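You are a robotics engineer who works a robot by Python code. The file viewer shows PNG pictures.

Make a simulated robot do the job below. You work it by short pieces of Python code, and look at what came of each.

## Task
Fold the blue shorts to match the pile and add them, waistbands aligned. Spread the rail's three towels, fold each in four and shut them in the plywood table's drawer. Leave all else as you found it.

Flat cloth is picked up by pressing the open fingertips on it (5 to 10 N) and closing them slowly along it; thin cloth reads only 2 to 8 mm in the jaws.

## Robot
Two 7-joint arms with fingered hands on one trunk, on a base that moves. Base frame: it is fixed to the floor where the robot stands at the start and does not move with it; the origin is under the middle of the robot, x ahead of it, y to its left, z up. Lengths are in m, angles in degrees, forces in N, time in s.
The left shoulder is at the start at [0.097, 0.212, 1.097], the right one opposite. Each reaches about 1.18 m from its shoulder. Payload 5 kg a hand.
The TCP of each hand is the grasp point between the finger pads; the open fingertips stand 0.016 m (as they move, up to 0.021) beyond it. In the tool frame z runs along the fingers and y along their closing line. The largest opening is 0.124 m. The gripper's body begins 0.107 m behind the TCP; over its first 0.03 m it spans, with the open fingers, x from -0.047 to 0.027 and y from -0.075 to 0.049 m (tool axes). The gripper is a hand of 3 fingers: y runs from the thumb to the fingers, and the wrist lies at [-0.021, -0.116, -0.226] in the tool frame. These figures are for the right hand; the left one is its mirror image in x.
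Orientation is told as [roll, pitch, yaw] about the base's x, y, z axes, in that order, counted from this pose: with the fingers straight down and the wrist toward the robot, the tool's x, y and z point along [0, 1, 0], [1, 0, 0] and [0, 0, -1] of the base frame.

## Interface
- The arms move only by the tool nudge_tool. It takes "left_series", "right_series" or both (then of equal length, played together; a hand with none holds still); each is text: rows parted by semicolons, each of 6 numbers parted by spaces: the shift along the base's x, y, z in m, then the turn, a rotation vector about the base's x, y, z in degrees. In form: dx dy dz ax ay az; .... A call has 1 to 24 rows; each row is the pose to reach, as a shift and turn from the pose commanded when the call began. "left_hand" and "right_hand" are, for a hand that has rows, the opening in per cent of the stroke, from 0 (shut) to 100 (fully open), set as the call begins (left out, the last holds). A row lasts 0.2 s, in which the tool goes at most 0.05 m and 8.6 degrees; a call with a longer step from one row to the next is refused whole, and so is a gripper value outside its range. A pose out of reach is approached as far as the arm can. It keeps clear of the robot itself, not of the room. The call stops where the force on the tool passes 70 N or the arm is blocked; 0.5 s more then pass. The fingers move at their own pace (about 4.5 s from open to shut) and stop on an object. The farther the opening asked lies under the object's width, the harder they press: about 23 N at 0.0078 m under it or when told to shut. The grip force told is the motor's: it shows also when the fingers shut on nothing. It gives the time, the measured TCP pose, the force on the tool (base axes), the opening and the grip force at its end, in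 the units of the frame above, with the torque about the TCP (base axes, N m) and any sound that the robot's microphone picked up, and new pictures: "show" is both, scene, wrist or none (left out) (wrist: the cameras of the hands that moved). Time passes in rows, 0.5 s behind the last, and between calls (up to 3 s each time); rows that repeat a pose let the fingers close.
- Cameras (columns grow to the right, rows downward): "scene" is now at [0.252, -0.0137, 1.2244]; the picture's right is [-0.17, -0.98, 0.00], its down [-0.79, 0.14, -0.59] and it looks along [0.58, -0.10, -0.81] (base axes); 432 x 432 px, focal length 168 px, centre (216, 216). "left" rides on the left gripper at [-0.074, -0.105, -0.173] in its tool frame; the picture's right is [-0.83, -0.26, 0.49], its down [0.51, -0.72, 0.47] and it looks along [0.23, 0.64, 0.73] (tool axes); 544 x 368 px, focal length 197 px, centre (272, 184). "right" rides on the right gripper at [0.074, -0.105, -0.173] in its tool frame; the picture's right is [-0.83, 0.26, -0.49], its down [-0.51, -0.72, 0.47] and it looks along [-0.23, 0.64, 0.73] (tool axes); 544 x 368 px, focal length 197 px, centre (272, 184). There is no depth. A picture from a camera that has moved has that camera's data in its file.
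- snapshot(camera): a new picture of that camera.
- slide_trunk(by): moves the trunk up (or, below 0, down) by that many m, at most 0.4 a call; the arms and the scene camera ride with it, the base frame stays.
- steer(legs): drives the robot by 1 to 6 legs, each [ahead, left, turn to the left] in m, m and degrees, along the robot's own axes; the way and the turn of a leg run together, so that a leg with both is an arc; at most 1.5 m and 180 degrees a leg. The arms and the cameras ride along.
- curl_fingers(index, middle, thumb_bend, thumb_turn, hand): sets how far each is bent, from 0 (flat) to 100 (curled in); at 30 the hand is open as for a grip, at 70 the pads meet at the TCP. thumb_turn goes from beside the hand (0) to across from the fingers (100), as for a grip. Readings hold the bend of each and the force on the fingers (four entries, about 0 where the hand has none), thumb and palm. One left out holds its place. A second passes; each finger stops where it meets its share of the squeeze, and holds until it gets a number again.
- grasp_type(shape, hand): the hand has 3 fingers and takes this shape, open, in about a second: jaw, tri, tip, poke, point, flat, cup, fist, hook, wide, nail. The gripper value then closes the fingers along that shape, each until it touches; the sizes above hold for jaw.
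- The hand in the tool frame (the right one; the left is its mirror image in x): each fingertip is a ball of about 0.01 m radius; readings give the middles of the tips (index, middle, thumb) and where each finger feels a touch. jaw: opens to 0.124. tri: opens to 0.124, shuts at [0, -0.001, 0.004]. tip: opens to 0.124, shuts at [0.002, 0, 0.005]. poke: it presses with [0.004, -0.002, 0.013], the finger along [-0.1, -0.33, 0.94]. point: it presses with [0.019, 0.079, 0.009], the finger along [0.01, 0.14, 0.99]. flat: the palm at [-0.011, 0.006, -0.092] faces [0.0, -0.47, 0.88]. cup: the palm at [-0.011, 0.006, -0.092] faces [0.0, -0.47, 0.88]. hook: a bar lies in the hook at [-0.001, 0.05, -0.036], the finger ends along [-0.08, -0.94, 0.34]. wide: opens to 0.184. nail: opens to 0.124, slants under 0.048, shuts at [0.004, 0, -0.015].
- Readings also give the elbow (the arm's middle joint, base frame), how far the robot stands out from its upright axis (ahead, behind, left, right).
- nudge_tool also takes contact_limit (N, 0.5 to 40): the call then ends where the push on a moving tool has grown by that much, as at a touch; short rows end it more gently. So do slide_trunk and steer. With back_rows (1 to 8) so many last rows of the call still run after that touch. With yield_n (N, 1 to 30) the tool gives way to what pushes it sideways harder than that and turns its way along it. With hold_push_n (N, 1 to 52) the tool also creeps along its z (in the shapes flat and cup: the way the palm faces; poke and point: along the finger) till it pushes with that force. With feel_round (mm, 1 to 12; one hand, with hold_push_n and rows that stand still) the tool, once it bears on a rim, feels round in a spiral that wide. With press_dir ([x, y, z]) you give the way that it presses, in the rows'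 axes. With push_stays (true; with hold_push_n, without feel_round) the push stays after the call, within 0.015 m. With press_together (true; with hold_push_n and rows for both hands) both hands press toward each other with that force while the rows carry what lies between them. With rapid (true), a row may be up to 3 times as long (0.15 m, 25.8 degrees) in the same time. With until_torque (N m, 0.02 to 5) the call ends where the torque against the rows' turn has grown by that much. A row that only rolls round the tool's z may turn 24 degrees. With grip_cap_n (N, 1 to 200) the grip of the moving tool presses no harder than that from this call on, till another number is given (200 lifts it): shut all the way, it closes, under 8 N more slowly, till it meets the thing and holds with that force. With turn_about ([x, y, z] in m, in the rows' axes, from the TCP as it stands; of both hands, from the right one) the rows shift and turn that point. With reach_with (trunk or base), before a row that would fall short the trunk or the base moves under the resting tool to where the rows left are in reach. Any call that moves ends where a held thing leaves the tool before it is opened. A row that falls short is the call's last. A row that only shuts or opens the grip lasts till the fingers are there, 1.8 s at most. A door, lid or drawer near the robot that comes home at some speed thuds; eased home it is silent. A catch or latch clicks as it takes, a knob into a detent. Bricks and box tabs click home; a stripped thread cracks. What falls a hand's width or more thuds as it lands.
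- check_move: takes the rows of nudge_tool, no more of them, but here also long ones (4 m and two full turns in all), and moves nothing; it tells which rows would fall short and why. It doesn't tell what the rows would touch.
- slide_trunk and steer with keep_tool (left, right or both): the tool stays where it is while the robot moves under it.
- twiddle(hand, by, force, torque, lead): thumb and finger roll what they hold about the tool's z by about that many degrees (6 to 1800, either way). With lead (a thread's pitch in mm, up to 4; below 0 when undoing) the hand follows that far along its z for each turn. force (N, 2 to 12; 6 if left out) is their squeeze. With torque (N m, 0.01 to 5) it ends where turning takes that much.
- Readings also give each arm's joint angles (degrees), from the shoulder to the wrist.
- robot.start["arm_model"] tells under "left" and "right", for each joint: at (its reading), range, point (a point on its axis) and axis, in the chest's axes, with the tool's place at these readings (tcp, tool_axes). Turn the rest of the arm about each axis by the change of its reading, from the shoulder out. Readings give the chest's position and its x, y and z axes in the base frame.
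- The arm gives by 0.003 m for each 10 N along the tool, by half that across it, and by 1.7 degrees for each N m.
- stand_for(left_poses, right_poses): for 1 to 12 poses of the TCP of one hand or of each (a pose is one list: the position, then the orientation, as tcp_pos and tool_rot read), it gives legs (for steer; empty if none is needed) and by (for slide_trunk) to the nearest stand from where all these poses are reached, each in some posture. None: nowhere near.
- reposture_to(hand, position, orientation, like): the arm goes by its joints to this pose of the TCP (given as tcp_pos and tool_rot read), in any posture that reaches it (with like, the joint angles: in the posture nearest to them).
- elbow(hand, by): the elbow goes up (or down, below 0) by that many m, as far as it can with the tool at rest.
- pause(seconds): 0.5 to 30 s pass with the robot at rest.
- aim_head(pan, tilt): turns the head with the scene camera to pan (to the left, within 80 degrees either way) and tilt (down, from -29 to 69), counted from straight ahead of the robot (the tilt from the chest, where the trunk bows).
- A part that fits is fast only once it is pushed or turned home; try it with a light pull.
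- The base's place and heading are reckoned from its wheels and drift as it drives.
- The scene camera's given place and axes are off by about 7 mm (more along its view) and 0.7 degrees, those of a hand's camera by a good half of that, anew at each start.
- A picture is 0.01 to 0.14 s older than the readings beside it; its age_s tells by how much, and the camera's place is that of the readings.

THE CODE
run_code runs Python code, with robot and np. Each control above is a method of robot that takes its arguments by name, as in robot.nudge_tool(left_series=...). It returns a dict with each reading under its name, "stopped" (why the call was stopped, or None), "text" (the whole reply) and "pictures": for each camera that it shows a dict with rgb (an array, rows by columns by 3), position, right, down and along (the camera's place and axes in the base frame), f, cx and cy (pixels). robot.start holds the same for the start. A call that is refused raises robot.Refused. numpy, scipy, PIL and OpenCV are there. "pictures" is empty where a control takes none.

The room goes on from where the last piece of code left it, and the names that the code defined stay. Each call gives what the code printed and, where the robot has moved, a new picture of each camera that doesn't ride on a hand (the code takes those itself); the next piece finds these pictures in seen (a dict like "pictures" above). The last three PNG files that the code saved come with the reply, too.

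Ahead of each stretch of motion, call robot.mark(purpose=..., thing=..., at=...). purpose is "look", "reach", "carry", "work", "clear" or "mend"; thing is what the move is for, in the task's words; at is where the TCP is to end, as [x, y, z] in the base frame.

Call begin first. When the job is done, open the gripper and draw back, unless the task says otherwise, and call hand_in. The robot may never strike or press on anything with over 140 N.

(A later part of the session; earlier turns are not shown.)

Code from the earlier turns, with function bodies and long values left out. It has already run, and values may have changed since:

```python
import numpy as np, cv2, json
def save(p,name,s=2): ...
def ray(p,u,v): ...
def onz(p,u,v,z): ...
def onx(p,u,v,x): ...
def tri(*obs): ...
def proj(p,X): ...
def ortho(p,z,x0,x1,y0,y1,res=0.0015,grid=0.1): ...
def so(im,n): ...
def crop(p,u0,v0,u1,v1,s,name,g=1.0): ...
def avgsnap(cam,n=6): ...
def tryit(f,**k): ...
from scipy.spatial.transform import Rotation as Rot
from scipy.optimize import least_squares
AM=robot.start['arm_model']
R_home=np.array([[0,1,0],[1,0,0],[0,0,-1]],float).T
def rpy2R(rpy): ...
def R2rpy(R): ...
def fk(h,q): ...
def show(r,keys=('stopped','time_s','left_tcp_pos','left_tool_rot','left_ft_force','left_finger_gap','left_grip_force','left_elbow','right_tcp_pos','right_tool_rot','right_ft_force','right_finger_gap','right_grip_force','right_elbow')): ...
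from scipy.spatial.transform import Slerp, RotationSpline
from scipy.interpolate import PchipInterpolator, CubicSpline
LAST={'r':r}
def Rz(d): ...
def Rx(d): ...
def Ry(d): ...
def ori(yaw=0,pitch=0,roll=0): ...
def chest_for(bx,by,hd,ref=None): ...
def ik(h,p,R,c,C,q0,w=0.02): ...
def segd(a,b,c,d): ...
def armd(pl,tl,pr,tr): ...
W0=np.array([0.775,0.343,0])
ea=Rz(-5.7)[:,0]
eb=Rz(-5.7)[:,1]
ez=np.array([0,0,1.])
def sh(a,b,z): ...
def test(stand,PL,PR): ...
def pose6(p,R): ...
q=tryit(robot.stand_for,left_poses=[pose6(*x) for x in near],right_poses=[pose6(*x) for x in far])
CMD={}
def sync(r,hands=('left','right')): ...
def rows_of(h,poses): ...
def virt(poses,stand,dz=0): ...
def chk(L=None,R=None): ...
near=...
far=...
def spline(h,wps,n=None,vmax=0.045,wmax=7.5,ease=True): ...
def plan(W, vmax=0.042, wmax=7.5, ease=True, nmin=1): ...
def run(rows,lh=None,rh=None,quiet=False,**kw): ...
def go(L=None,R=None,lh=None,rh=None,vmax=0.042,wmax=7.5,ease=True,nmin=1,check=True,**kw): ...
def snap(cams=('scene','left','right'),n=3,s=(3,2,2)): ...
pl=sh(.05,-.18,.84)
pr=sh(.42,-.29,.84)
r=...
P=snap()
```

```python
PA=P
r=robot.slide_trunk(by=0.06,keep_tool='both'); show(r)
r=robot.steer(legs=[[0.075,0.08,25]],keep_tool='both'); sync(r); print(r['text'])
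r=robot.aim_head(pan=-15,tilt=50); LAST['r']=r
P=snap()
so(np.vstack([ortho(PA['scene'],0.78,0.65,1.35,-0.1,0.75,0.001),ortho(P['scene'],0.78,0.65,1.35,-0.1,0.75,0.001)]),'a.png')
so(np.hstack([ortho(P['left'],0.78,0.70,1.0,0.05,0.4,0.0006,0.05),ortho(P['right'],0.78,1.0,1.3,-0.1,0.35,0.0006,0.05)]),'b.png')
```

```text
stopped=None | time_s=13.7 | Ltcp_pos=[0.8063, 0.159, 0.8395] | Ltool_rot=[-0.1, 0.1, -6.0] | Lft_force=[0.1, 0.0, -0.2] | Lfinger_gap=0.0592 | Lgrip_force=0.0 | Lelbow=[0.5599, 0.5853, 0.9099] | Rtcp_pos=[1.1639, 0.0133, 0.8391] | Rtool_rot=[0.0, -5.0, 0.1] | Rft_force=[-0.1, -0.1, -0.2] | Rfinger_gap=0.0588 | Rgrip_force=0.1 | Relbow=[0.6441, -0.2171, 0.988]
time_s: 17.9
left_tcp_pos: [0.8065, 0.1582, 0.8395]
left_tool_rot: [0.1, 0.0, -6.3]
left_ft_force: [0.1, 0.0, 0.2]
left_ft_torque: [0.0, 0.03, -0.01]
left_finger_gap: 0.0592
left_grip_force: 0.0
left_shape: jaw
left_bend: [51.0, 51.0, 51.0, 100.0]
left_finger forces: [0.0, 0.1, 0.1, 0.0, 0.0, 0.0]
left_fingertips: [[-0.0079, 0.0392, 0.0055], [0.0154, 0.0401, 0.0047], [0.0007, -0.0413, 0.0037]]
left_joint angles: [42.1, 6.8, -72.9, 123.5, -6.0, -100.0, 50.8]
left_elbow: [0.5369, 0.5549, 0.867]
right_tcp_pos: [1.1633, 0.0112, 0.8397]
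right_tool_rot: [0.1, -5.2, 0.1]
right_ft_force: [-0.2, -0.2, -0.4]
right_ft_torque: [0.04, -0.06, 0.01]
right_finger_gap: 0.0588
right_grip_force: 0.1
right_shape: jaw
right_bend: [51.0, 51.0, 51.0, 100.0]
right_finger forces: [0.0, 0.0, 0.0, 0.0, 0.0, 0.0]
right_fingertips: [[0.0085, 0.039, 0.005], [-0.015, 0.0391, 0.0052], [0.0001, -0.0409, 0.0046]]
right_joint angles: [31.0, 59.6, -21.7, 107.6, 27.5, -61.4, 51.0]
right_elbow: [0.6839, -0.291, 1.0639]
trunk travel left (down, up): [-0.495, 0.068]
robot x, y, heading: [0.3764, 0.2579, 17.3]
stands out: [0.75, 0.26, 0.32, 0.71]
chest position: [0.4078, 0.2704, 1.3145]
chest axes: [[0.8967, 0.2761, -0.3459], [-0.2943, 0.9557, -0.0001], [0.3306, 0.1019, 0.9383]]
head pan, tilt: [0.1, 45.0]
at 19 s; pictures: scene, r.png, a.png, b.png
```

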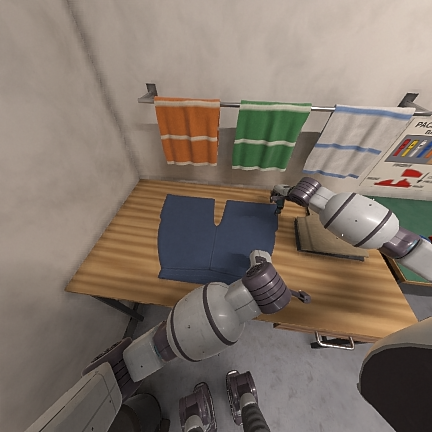

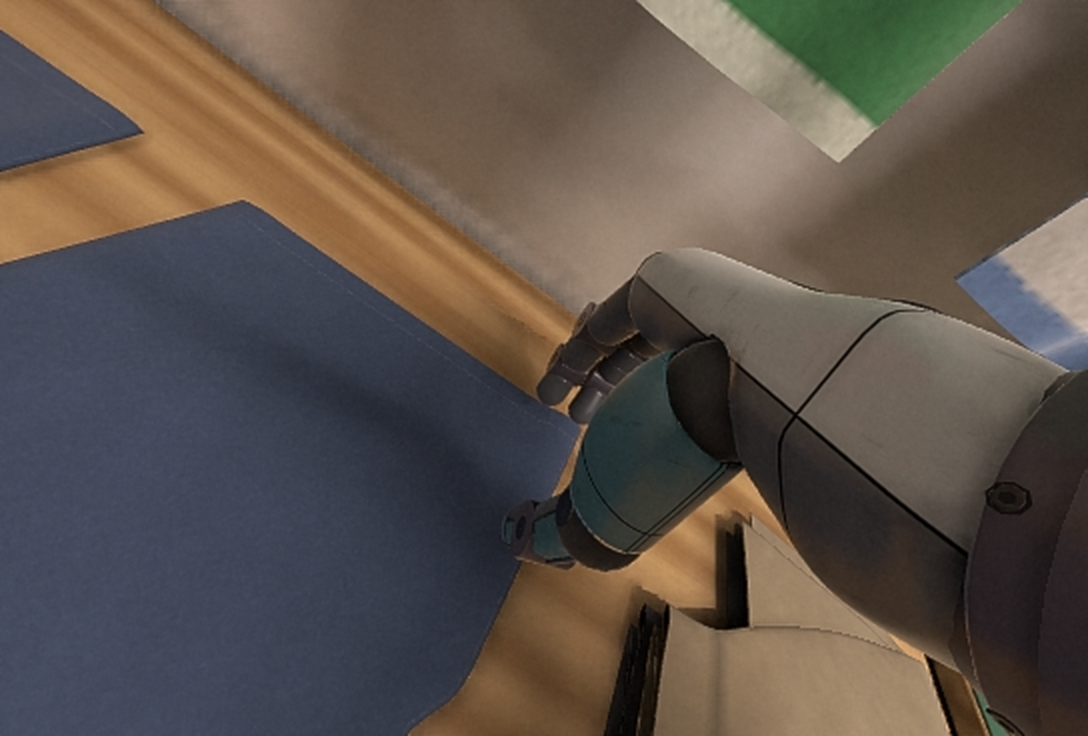

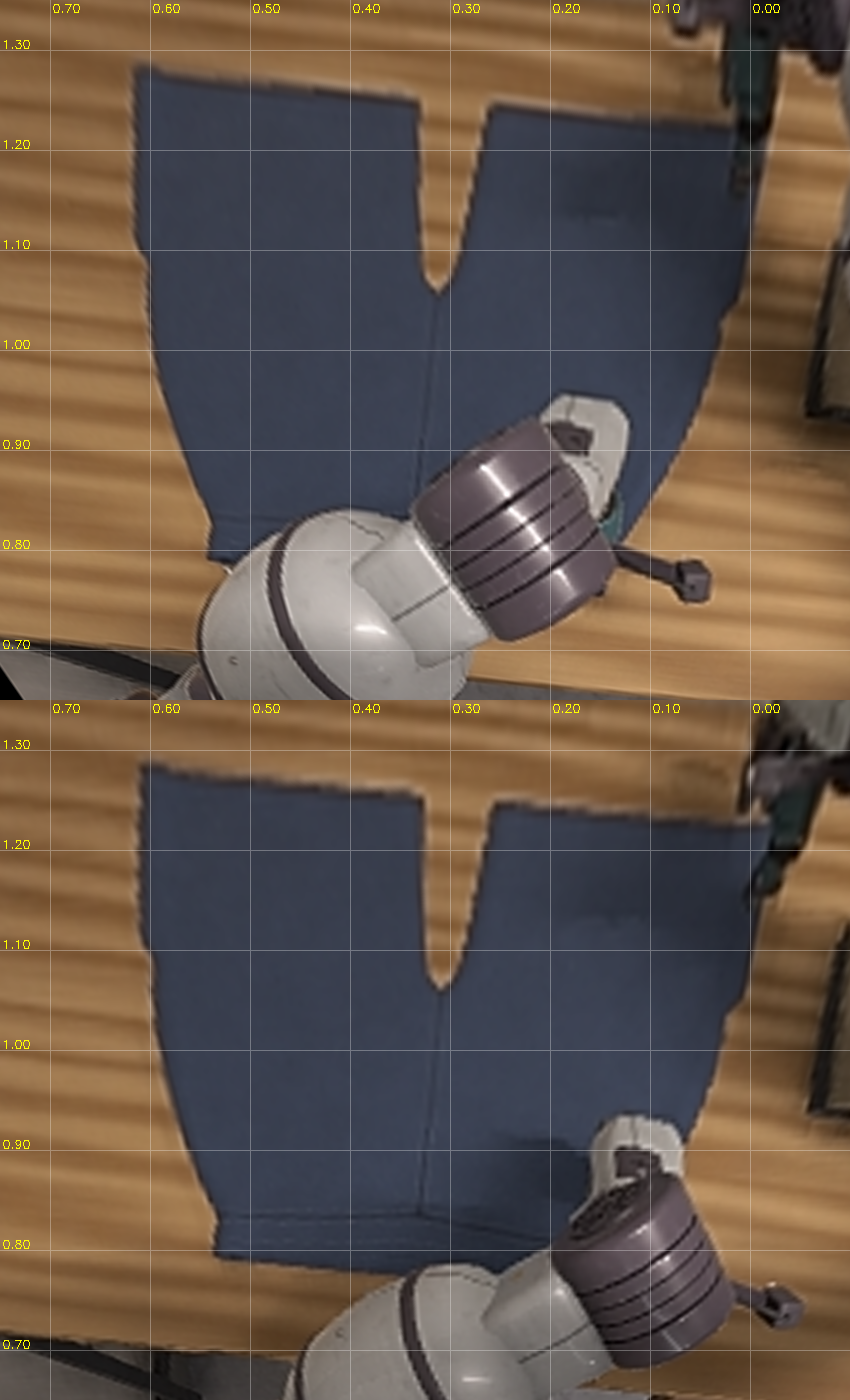

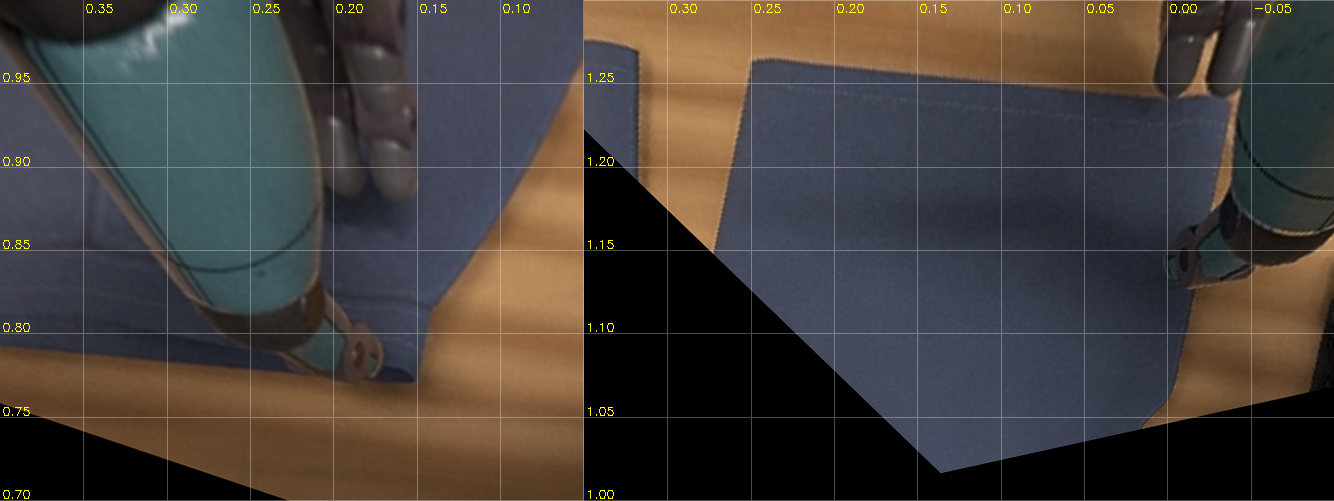

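```python
PB=P
def tips(r,h): 
    p=np.array(r[h+'_tcp_pos']);R=rpy2R(r[h+'_tool_rot']); return np.array(r[h+'_fingertips'])@R.T+p
for h in('left','right'): print(h,(proj(P[h],tips(r,h))*2).round(0))
robot.mark(purpose="reach",thing="blue shorts",at=[1.178,0.004,0.793])
r=go(L=[([0.821,0.163,0.815],ori(-6))],R=[([1.178,0.004,0.815],ori(-6))],vmax=0.02)
r=go(L=[([0.821,0.163,0.780],ori(-6))],R=[([1.178,0.004,0.780],ori(-6))],vmax=0.005,ease=False,contact_limit=4)
print(r['left_finger forces'],r['right_finger forces'])
print(r['text'])
```

```text
left [[538. 391.]
 [506. 408.]
 [564. 527.]]
right [[550. 389.]
 [582. 408.]
 [523. 524.]]
stopped=None | time_s=20.0 | Ltcp_pos=[0.8211, 0.1634, 0.8153] | Ltool_rot=[0.1, 0.1, -6.2] | Lft_force=[0.1, -0.1, 0.4] | Lfinger_gap=0.0592 | Lgrip_force=0.0 | Lelbow=[0.532, 0.5631, 0.8661] | Rtcp_pos=[1.1781, 0.0045, 0.8148] | Rtool_rot=[-0.1, 0.0, -6.1] | Rft_force=[0.1, 0.1, 0.4] | Rfinger_gap=0.0588 | Rgrip_force=0.2 | Relbow=[0.7028, -0.2652, 1.0439]
>> ["left joints allow a turn about the tool's z of: [260.0, -70.0]", "right joints allow a turn about the tool's z of: [70.0, -210.0]"]
!! stopped in row 6 (left hand): the force on the tool changed by as much as was asked; the commanded pose now lies on the row's line, as far along as the tool got []
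stopped=stopped in row 6 (left hand): the force on the tool changed by as much as was asked; the commanded pose now lies on the row's line, as far along as the tool got | time_s=21.7 | Ltcp_pos=[0.8205, 0.1634, 0.7992] | Ltool_rot=[0.1, 0.0, -6.2] | Lft_force=[0.5, 0.0, 1.8] | Lfinger_gap=0.0592 | Lgrip_force=0.1 | Lelbow=[0.5251, 0.5671, 0.8647] | Rtcp_pos=[1.1781, 0.0045, 0.7991] | Rtool_rot=[-0.2, -0.1, -6.0] | Rft_force=[0.3, -0.1, 0.9] | Rfinger_gap=0.0592 | Rgrip_force=0.1 | Relbow=[0.6999, -0.261, 1.0381]
>> ["left joints allow a turn about the tool's z of: [260.0, -80.0]", "right joints allow a turn about the tool's z of: [130.0, -210.0]", "stopped in row 6 (left hand): the force on the tool changed by as much as was asked; the commanded pose now lies on the row's line, as far along as the tool got"]
[0.0, 0.1, 0.1, 0.0, 0.0, 0.0] [0.0, 0.1, 0.1, 0.0, 0.0, 0.0]
time_s: 21.7
left_tcp_pos: [0.8205, 0.1634, 0.7992]
left_tool_rot: [0.1, 0.0, -6.2]
left_ft_force: [0.5, 0.0, 1.8]
left_ft_torque: [0.02, -0.01, 0.01]
left_finger_gap: 0.0592
left_grip_force: 0.1
left_shape: jaw
left_bend: [51.0, 51.0, 51.0, 100.0]
left_finger forces: [0.0, 0.1, 0.1, 0.0, 0.0, 0.0]
left_fingertips: [[-0.0079, 0.0392, 0.0055], [0.0159, 0.0409, 0.0038], [0.0007, -0.0413, 0.0037]]
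left_joint angles: [41.1, 8.6, -72.9, 119.3, -6.3, -93.9, 51.3]
left_elbow: [0.5251, 0.5671, 0.8647]
right_tcp_pos: [1.1781, 0.0045, 0.7991]
right_tool_rot: [-0.2, -0.1, -6.0]
right_ft_force: [0.3, -0.1, 0.9]
right_ft_torque: [0.01, 0.03, 0.01]
right_finger_gap: 0.0592
right_grip_force: 0.1
right_shape: jaw
right_bend: [51.0, 51.0, 51.0, 100.0]
right_finger forces: [0.0, 0.1, 0.1, 0.0, 0.0, 0.0]
right_fingertips: [[0.0085, 0.039, 0.005], [-0.015, 0.0391, 0.0052], [0.0001, -0.0409, 0.0046]]
right_joint angles: [34.7, 54.8, -23.7, 100.6, 27.4, -65.9, 51.2]
right_elbow: [0.6999, -0.261, 1.0381]
left joints allow a turn about the tool's z of: [260.0, -80.0]
right joints allow a turn about the tool's z of: [130.0, -210.0]
trunk travel left (down, up): [-0.495, 0.068]
robot x, y, heading: [0.3765, 0.2579, 17.3]
stands out: [0.76, 0.26, 0.34, 0.69]
chest position: [0.4075, 0.2706, 1.3148]
chest axes: [[0.897, 0.2763, -0.345], [-0.2944, 0.9557, -0.0002], [0.3297, 0.1018, 0.9386]]
head pan, tilt: [-15.0, 49.9]
stopped in row 6 (left hand): the force on the tool changed by as much as was asked; the commanded pose now lies on the row's line, as far along as the tool got
at 22 s; pictures: scene
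```

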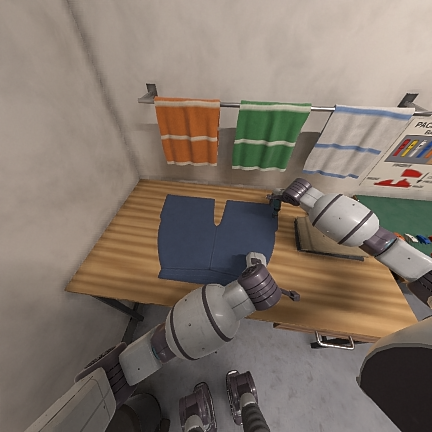

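```python
robot.mark(purpose="work",thing="blue shorts",at=[1.178,0.004,0.796])
def still(hs,n): return {h:[CMD[h]]*n for h in hs}
r=run(still(('left','right'),4),hold_push_n=7)
print(r['left_finger forces'],r['right_finger forces'])
P0=snap(('left','right'))
r=run(still(('left','right'),12),lh=0,rh=0,hold_push_n=7)
print(r['left_finger forces'],r['right_finger forces'],r['left_fingertips'],r['right_fingertips'])
P=snap()
```

```text
stopped=None | time_s=22.8 | Ltcp_pos=[0.8203, 0.1633, 0.7991] | Ltool_rot=[0.0, -0.1, -6.2] | Lft_force=[0.5, -0.3, 8.1] | Lfinger_gap=0.0588 | Lgrip_force=0.1 | Lelbow=[0.5251, 0.5671, 0.8647] | Rtcp_pos=[1.178, 0.0043, 0.7981] | Rtool_rot=[-0.3, -0.4, -6.0] | Rft_force=[-0.6, 0.3, 6.3] | Rfinger_gap=0.0596 | Rgrip_force=0.1 | Relbow=[0.7, -0.2609, 1.0373]
>> ["left joints allow a turn about the tool's z of: [260.0, -80.0]", "right joints allow a turn about the tool's z of: [80.0, -210.0]"]
[0.1, 0.1, 0.0, 0.1, 0.0, 0.0] [0.1, 0.0, 0.1, 0.0, 0.0, 0.0]
stopped=None | time_s=29.4 | Ltcp_pos=[0.8224, 0.163, 0.798] | Ltool_rot=[-0.1, -0.6, -6.2] | Lft_force=[4.0, 0.1, 7.0] | Lfinger_gap=0.0136 | Lgrip_force=23.3 | Lelbow=[0.5238, 0.568, 0.8652] | Rtcp_pos=[1.1764, 0.0054, 0.7967] | Rtool_rot=[-0.1, 0.1, -6.0] | Rft_force=[-3.7, 1.6, 7.4] | Rfinger_gap=0.0 | Rgrip_force=22.8 | Relbow=[0.7001, -0.261, 1.0361]
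>> ["left joints allow a turn about the tool's z of: [260.0, -80.0]", "right joints allow a turn about the tool's z of: [80.0, -210.0]"]
[0.1, 0.0, 0.0, 0.0, 0.0, 0.1] [0.0, 0.0, 0.0, 0.0, 0.1, 0.0] [[-0.0086, 0.0223, 0.0052], [0.0142, 0.0242, 0.004], [-0.0001, 0.0021, -0.0002]] [[0.0107, -0.0031, 0.0023], [-0.0152, -0.0029, 0.0015], [0.0022, -0.0205, 0.0034]]
at 29 s; pictures: scene, s.png, l.png, r.png
```

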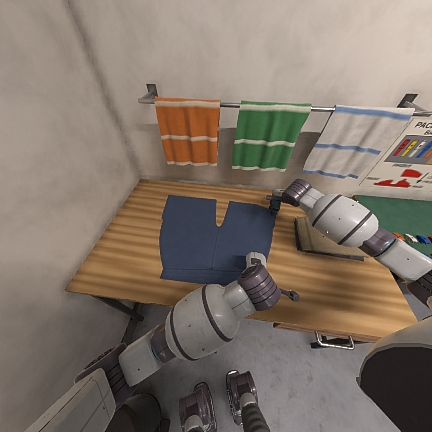

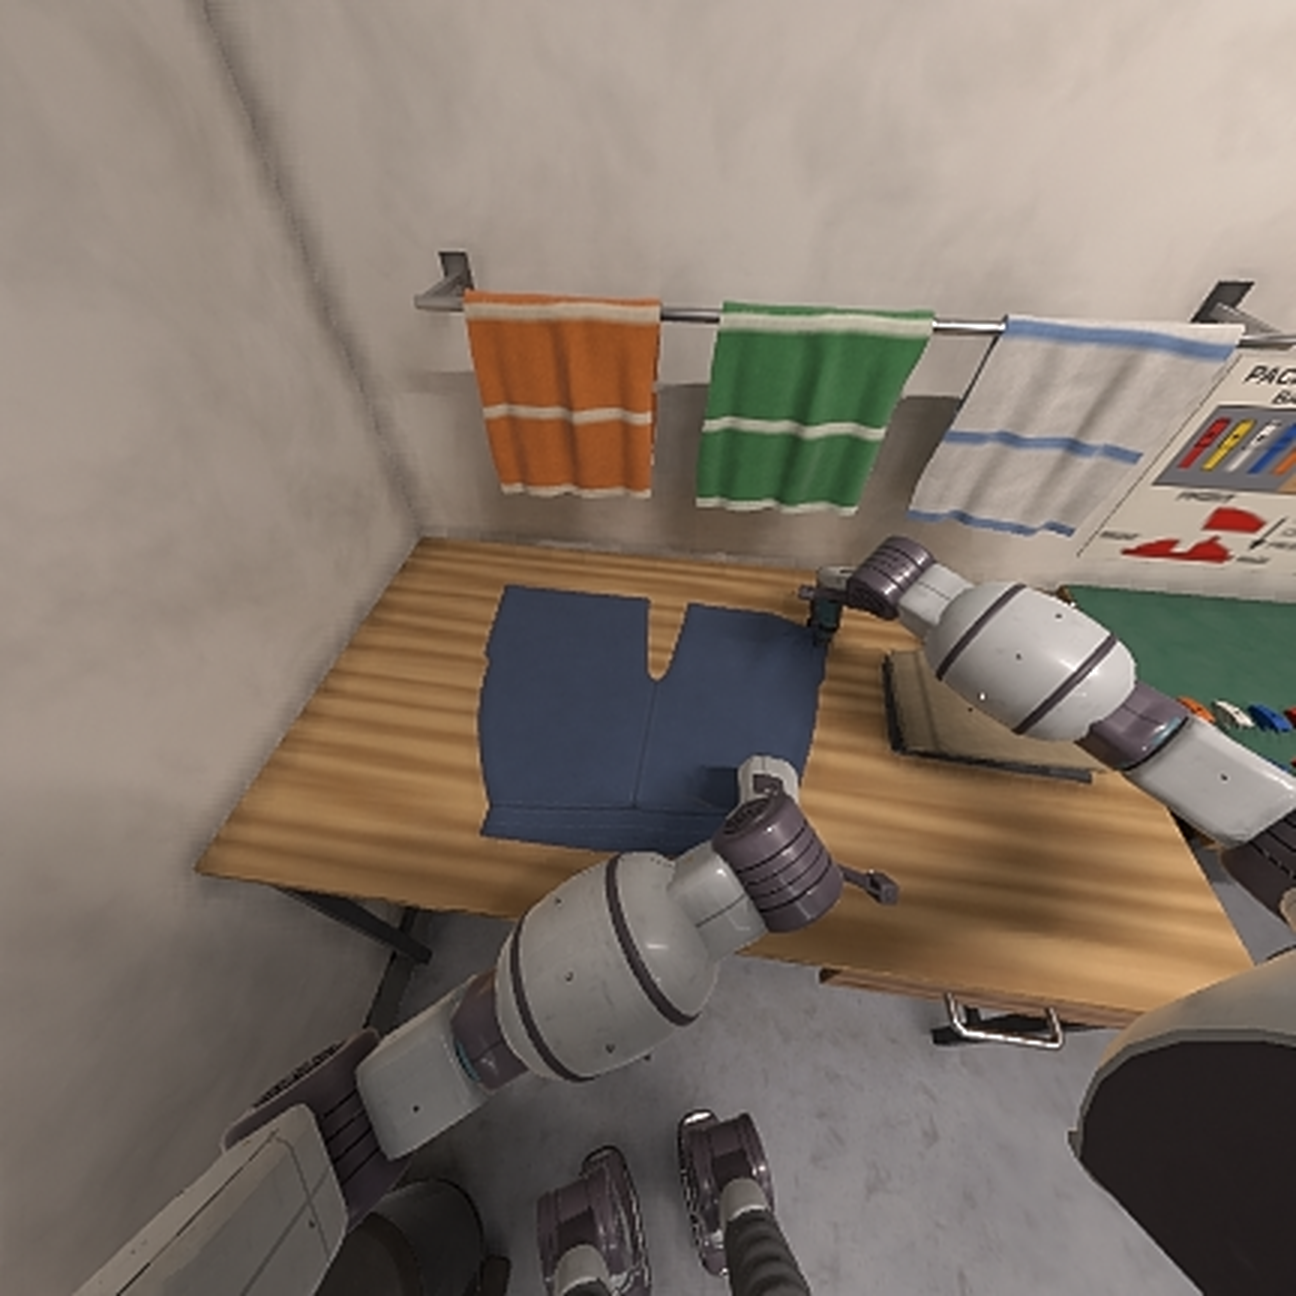

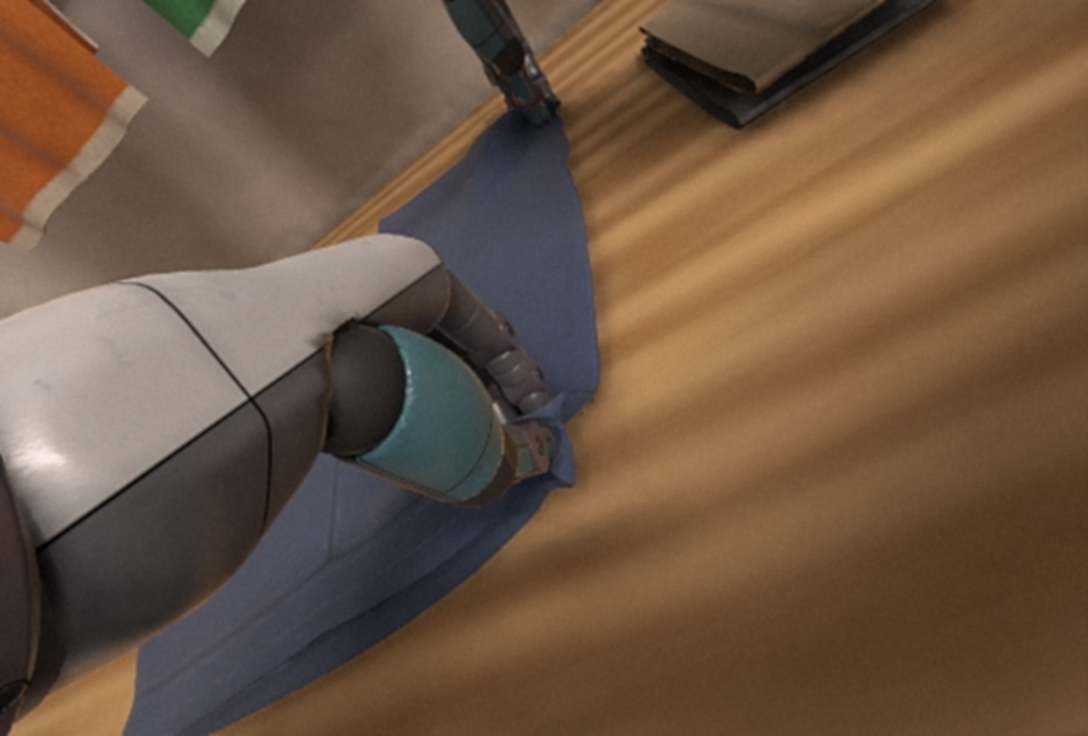

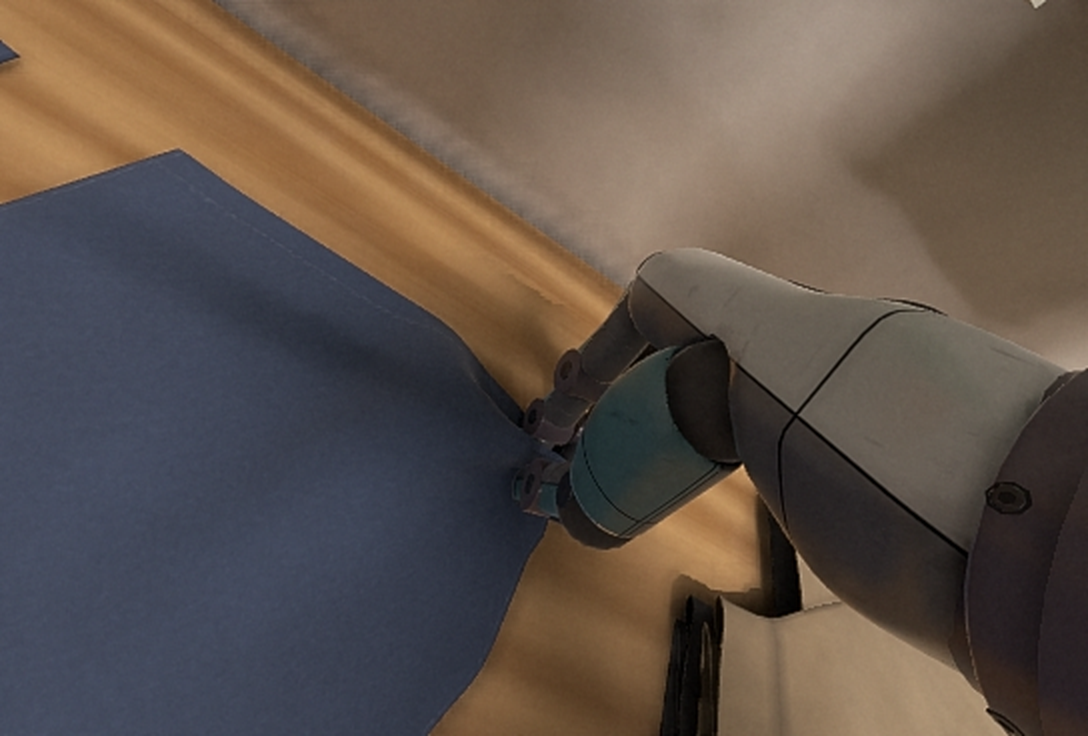

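```python
so(ortho(P['scene'],0.783,0.65,1.35,-0.1,0.75,0.001),'a0.png')
PC=P
robot.mark(purpose="work",thing="blue shorts",at=[float(v) for v in sh(.425,0,.96)])
nearp=[(sh(.068,-.168,.825),ori(-6)),(sh(.066,-.10,.885),ori(-6,0,-6)),(sh(.062,-0.01,.915),ori(-6,0,-15))]
farp=[(sh(.428,-.278,.835),ori(-6,5)),(sh(.425,-.165,.925),ori(-6,16,-6)),(sh(.422,-0.015,.965),ori(-6,22,-15))]
r=go(L=nearp,R=farp,vmax=0.028)
print(r['left_fingertips'],r['right_fingertips'])
P=snap()
```

```text
stopped=None | time_s=32.6 | Ltcp_pos=[0.8346, 0.3267, 0.9109] | Ltool_rot=[-14.8, 0.6, -5.9] | Lft_force=[1.9, 0.3, 0.0] | Lfinger_gap=0.0072 | Lgrip_force=22.9 | Lelbow=[0.477, 0.7017, 0.8988] | Rtcp_pos=[1.1948, 0.2848, 0.9621] | Rtool_rot=[-16.2, -21.2, -0.1] | Rft_force=[-0.8, -0.1, -0.3] | Rfinger_gap=0.0 | Rgrip_force=22.7 | Relbow=[0.823, -0.0499, 0.9872]
>> ["left joints allow a turn about the tool's z of: [150.0, -30.0]", "right joints allow a turn about the tool's z of: [50.0, -250.0]"]
[[-0.0079, 0.0209, 0.0062], [0.0151, 0.0215, 0.003], [-0.0002, 0.0018, 0.001]] [[0.0112, -0.0015, 0.0035], [-0.0152, -0.0029, 0.0015], [0.0016, -0.0194, 0.0029]]
at 33 s; pictures: scene, s.png, l.png, r.png
```

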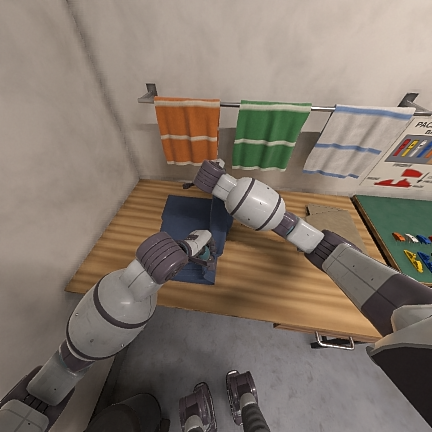

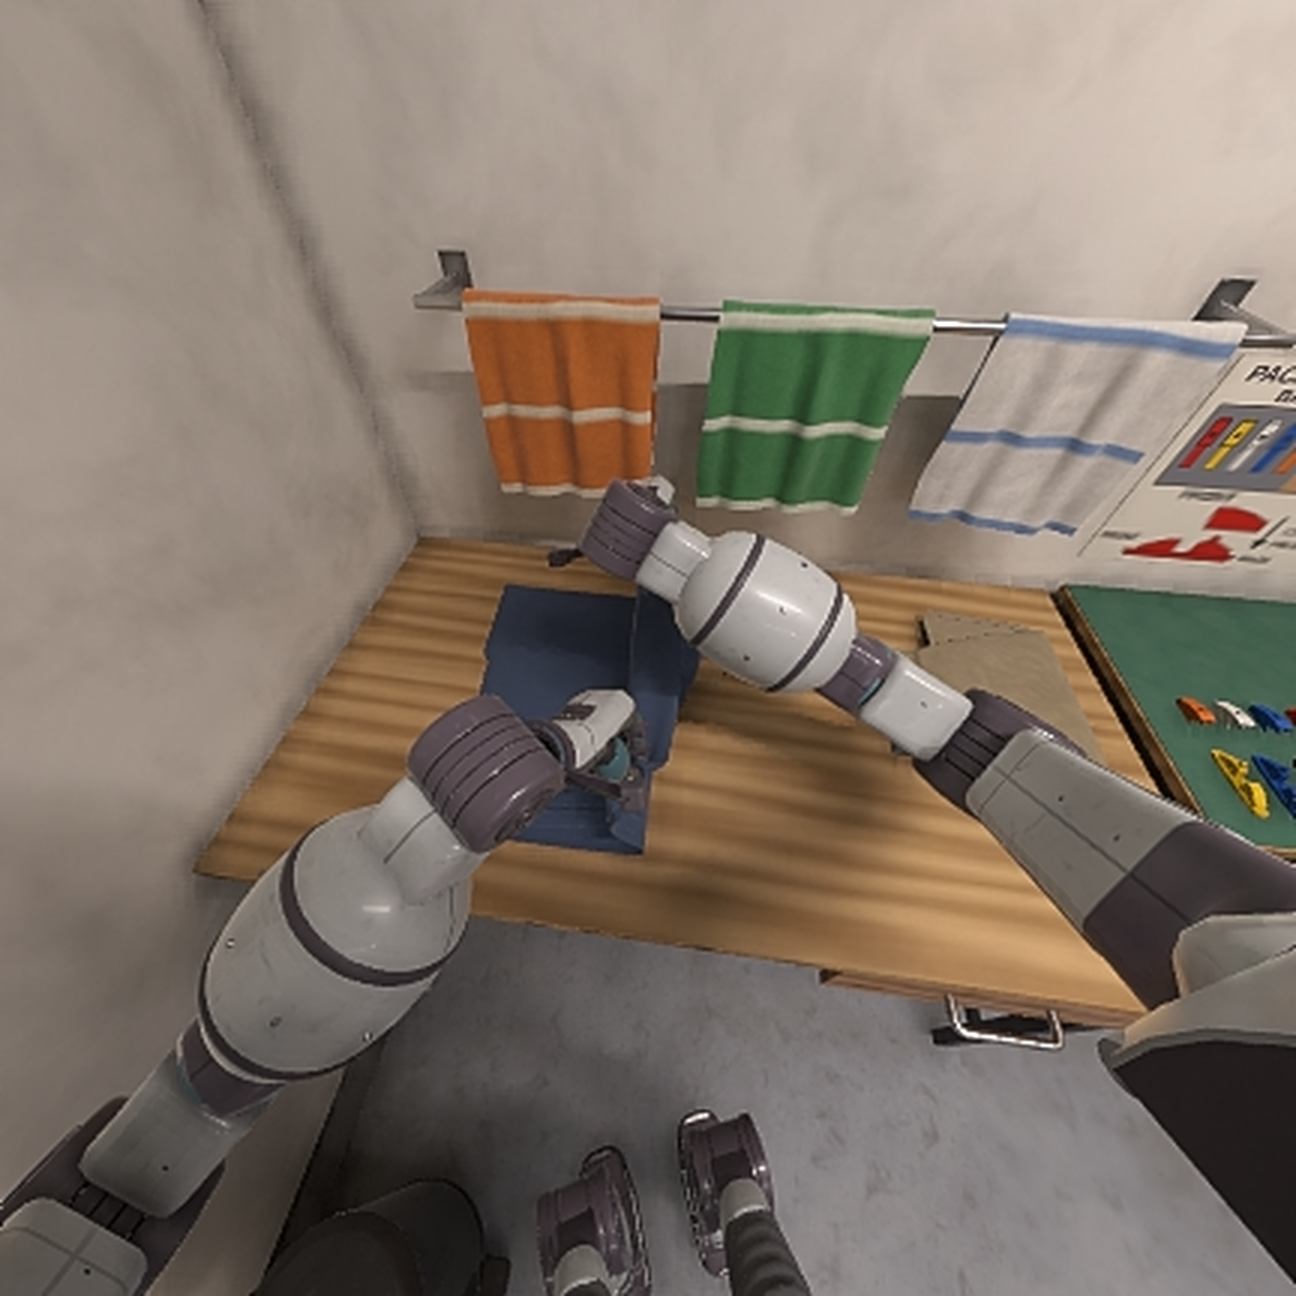

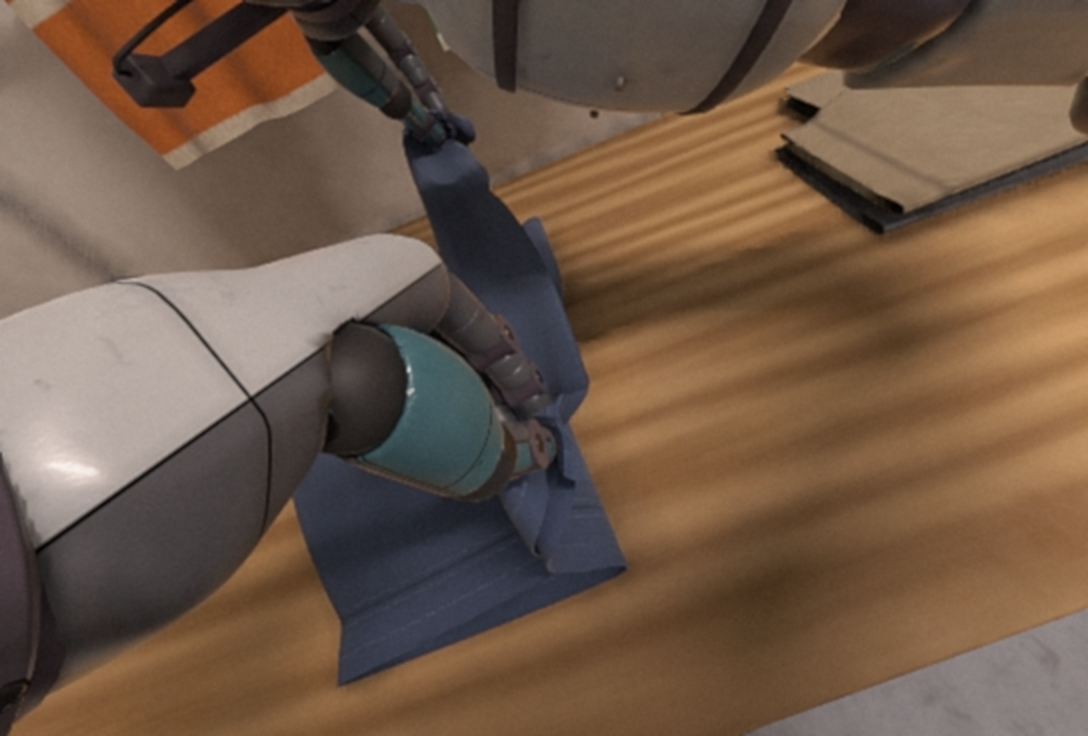

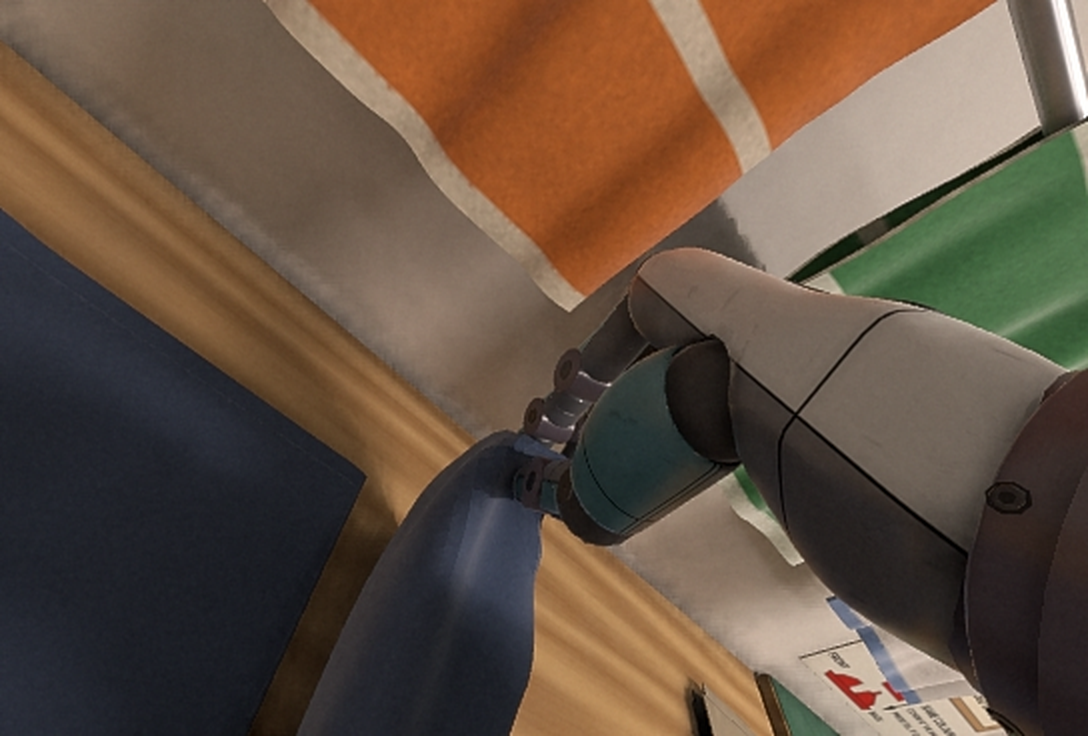

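```python
PD=P; sync(LAST['r'])
for nm,p,u,v in (('waistL scene',PC['scene'],480,834),('hemL scene',PC['scene'],505,585),('hemLin',PC['scene'],649,599),('crotch',PC['scene'],657,680)):
    X=onz(p,u/3,v/3,0.783); print(nm,X,(X-W0)@ea,(X-W0)@eb)
for nm,p,u,v in (('waistL left',PD['left'],338,686),('waistfold left',PD['left'],626,568),('hemLin right',PD['right'],365,475)):
    X=onz(p,u/2,v/2,0.783); print(nm,X,(X-W0)@ea,(X-W0)@eb)
so(np.hstack([ortho(PC['scene'],0.783,0.7,1.35,-0.05,0.7,0.001),ortho(PD['left'],0.783,0.7,1.35,0.15,0.7,0.001)]),'a.png')
```

```text
waistL scene [0.7915 0.5275 0.783 ] -0.0018789643114234859 0.18519084300212096
hemL scene [1.2751 0.6011 0.783 ] 0.47202111056179136 0.30645068529680575
hemLin [1.2468 0.3182 0.783 ] 0.4719727016997373 0.0221931264199233
crotch [1.0557 0.298  0.783 ] 0.2838202694971531 -0.016930259038259926
waistL left [0.8066 0.5393 0.783 ] 0.011968984665778662 0.19851731909525402
waistfold left [0.7894 0.3137 0.783 ] 0.01721788504982132 -0.02767834556934084
hemLin right [1.265  0.3077 0.783 ] 0.49108160948219043 0.013585040741706574
at 33 s; pictures: a.png
```

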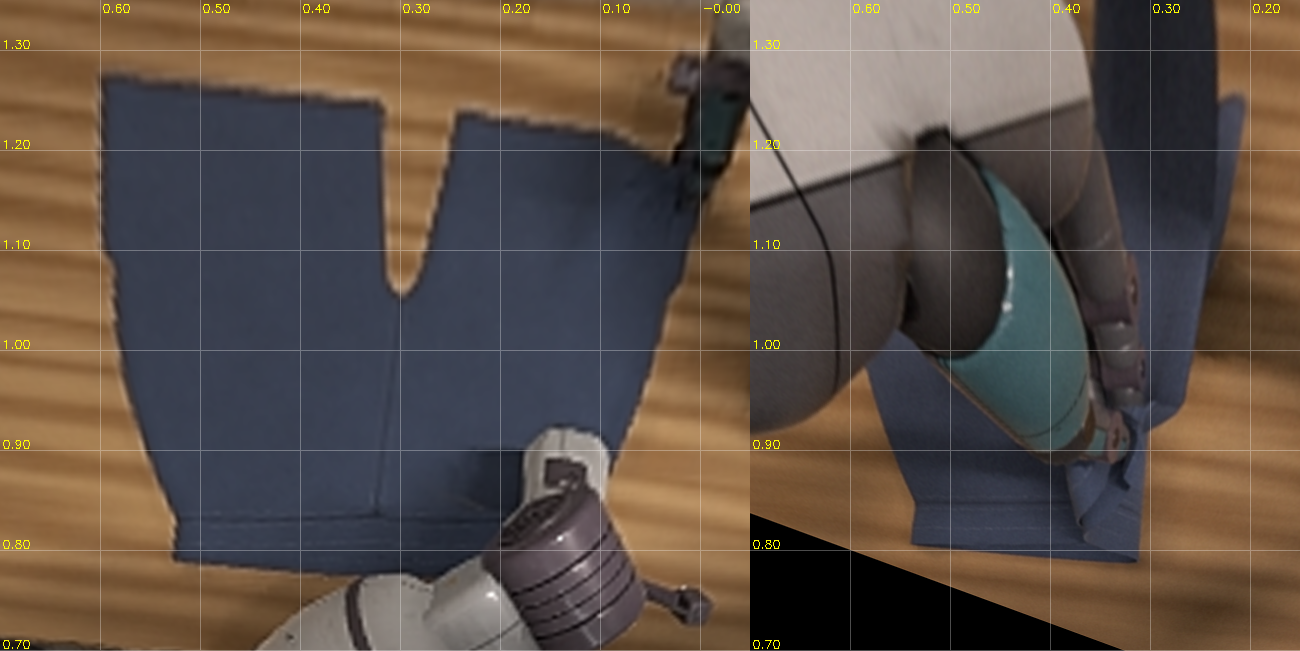

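```python
robot.mark(purpose="work",thing="blue shorts",at=[float(v) for v in sh(.425,.275,.825)])
nearp=[(sh(.060,.08,.885),ori(-6,0,-28)),(sh(.060,.160,.825),ori(-6,0,-42))]
farp=[(sh(.422,.14,.915),ori(-6,15,-30)),(sh(.424,.268,.825),ori(-6,3,-45))]
r=go(L=nearp,R=farp,vmax=0.028)
P=snap()
```

```text
NOT MOVED: right hand would fall short: row 11, 12 (row 11: joint 2 at its end (1 is at the shoulder); short by 0.009 m and 1.0 degrees; the last pose is in reach with the trunk moved by -0.05 m; with reach_with the robot looks for a place from which the rows are in reach)
left fingertips at the last pose, as now bent (base frame): [[0.87, 0.484, 0.826], [0.872, 0.503, 0.813], [0.852, 0.496, 0.824]]
right fingertips at the last pose, as now bent (base frame): [[1.222, 0.573, 0.815], [1.22, 0.556, 0.834], [1.205, 0.568, 0.82]]
at 33 s; pictures: scene, s.png, l.png, r.png
```

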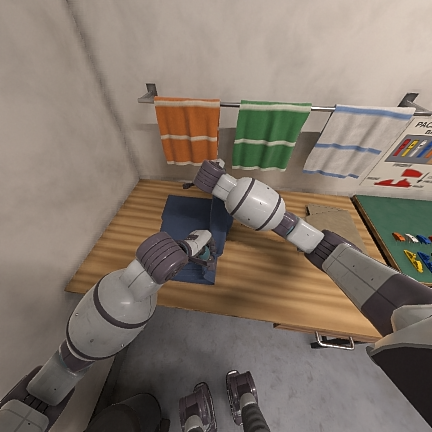

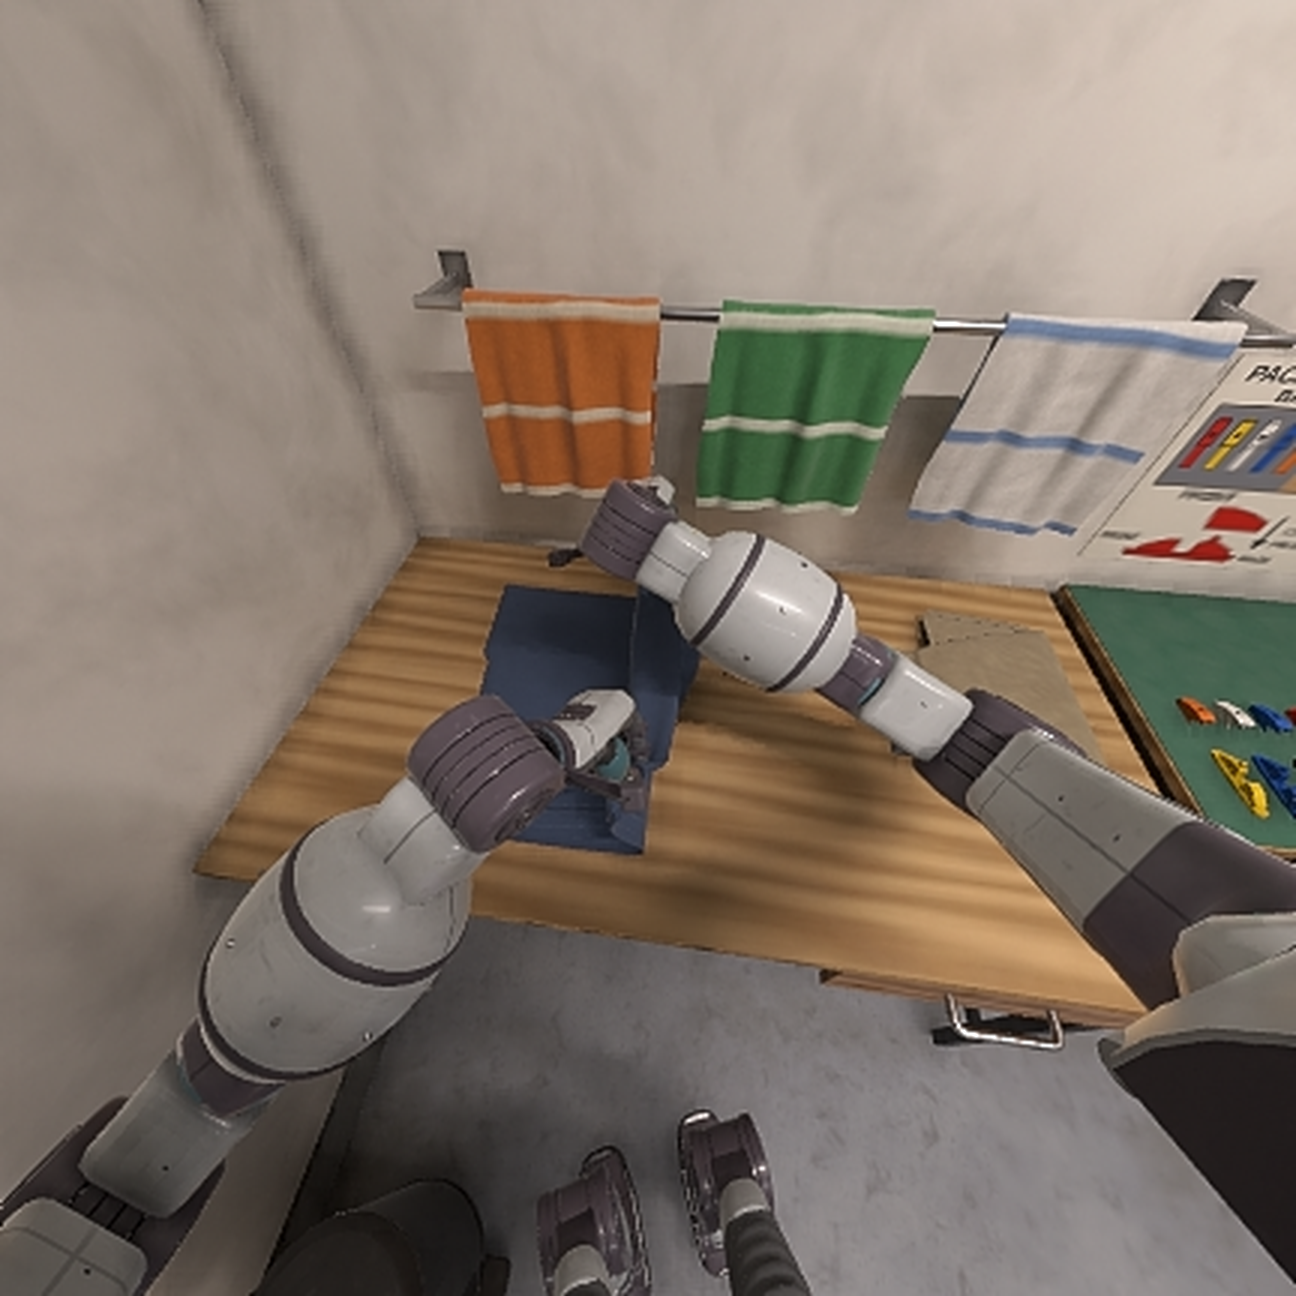

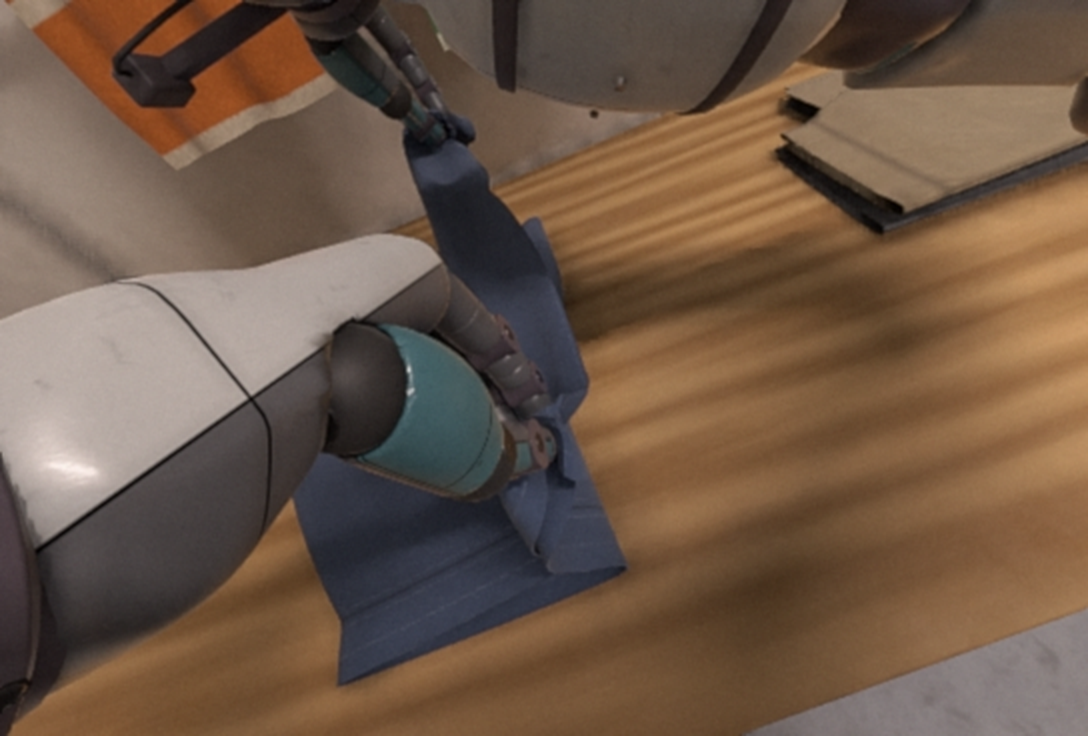

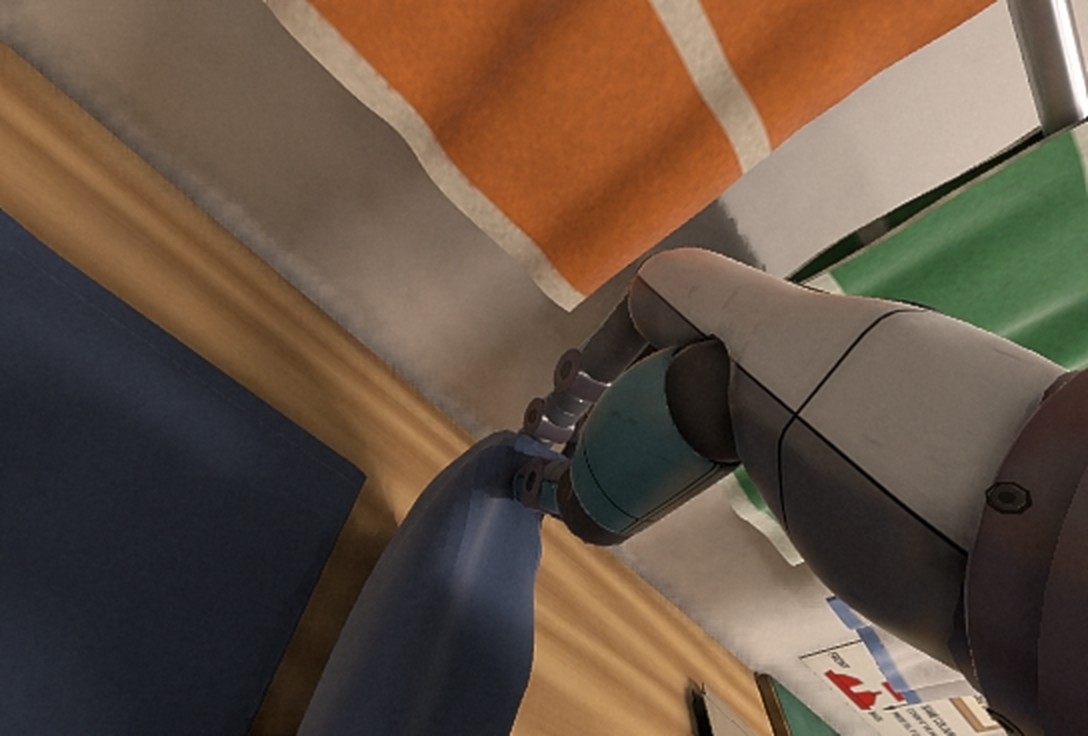

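```python
nearp=[(sh(.060,.08,.885),ori(-6,0,-28)),(sh(.060,.160,.825),ori(-6,0,-42))]
farp=[(sh(.422,.14,.915),ori(2,18,-28)),(sh(.424,.268,.825),ori(10,12,-40))]
chk(nearp+[(sh(.06,.18,.805),ori(-6,0,-42))],farp+[(sh(.43,.30,.805),ori(10,12,-40))])
r=go(L=nearp,R=farp,vmax=0.028)
if r: P=snap()
```

```text
every row is in reach
stopped=None | time_s=35.8 | Ltcp_pos=[0.8518, 0.4978, 0.8254] | Ltool_rot=[-42.2, -0.3, -5.7] | Lft_force=[7.3, 1.1, 0.6] | Lfinger_gap=0.0072 | Lgrip_force=23.4 | Lelbow=[0.3288, 0.806, 0.9591] | Rtcp_pos=[1.2223, 0.5682, 0.8249] | Rtool_rot=[-40.8, -9.1, 17.8] | Rft_force=[-5.3, -1.5, 0.3] | Rfinger_gap=0.0 | Rgrip_force=23.0 | Relbow=[0.8479, 0.257, 1.0479]
>> ["left joints allow a turn about the tool's z of: [140.0, -70.0]", "right joints allow a turn about the tool's z of: [30.0, -90.0]"]
at 36 s; pictures: scene, s.png, l.png, r.png
```

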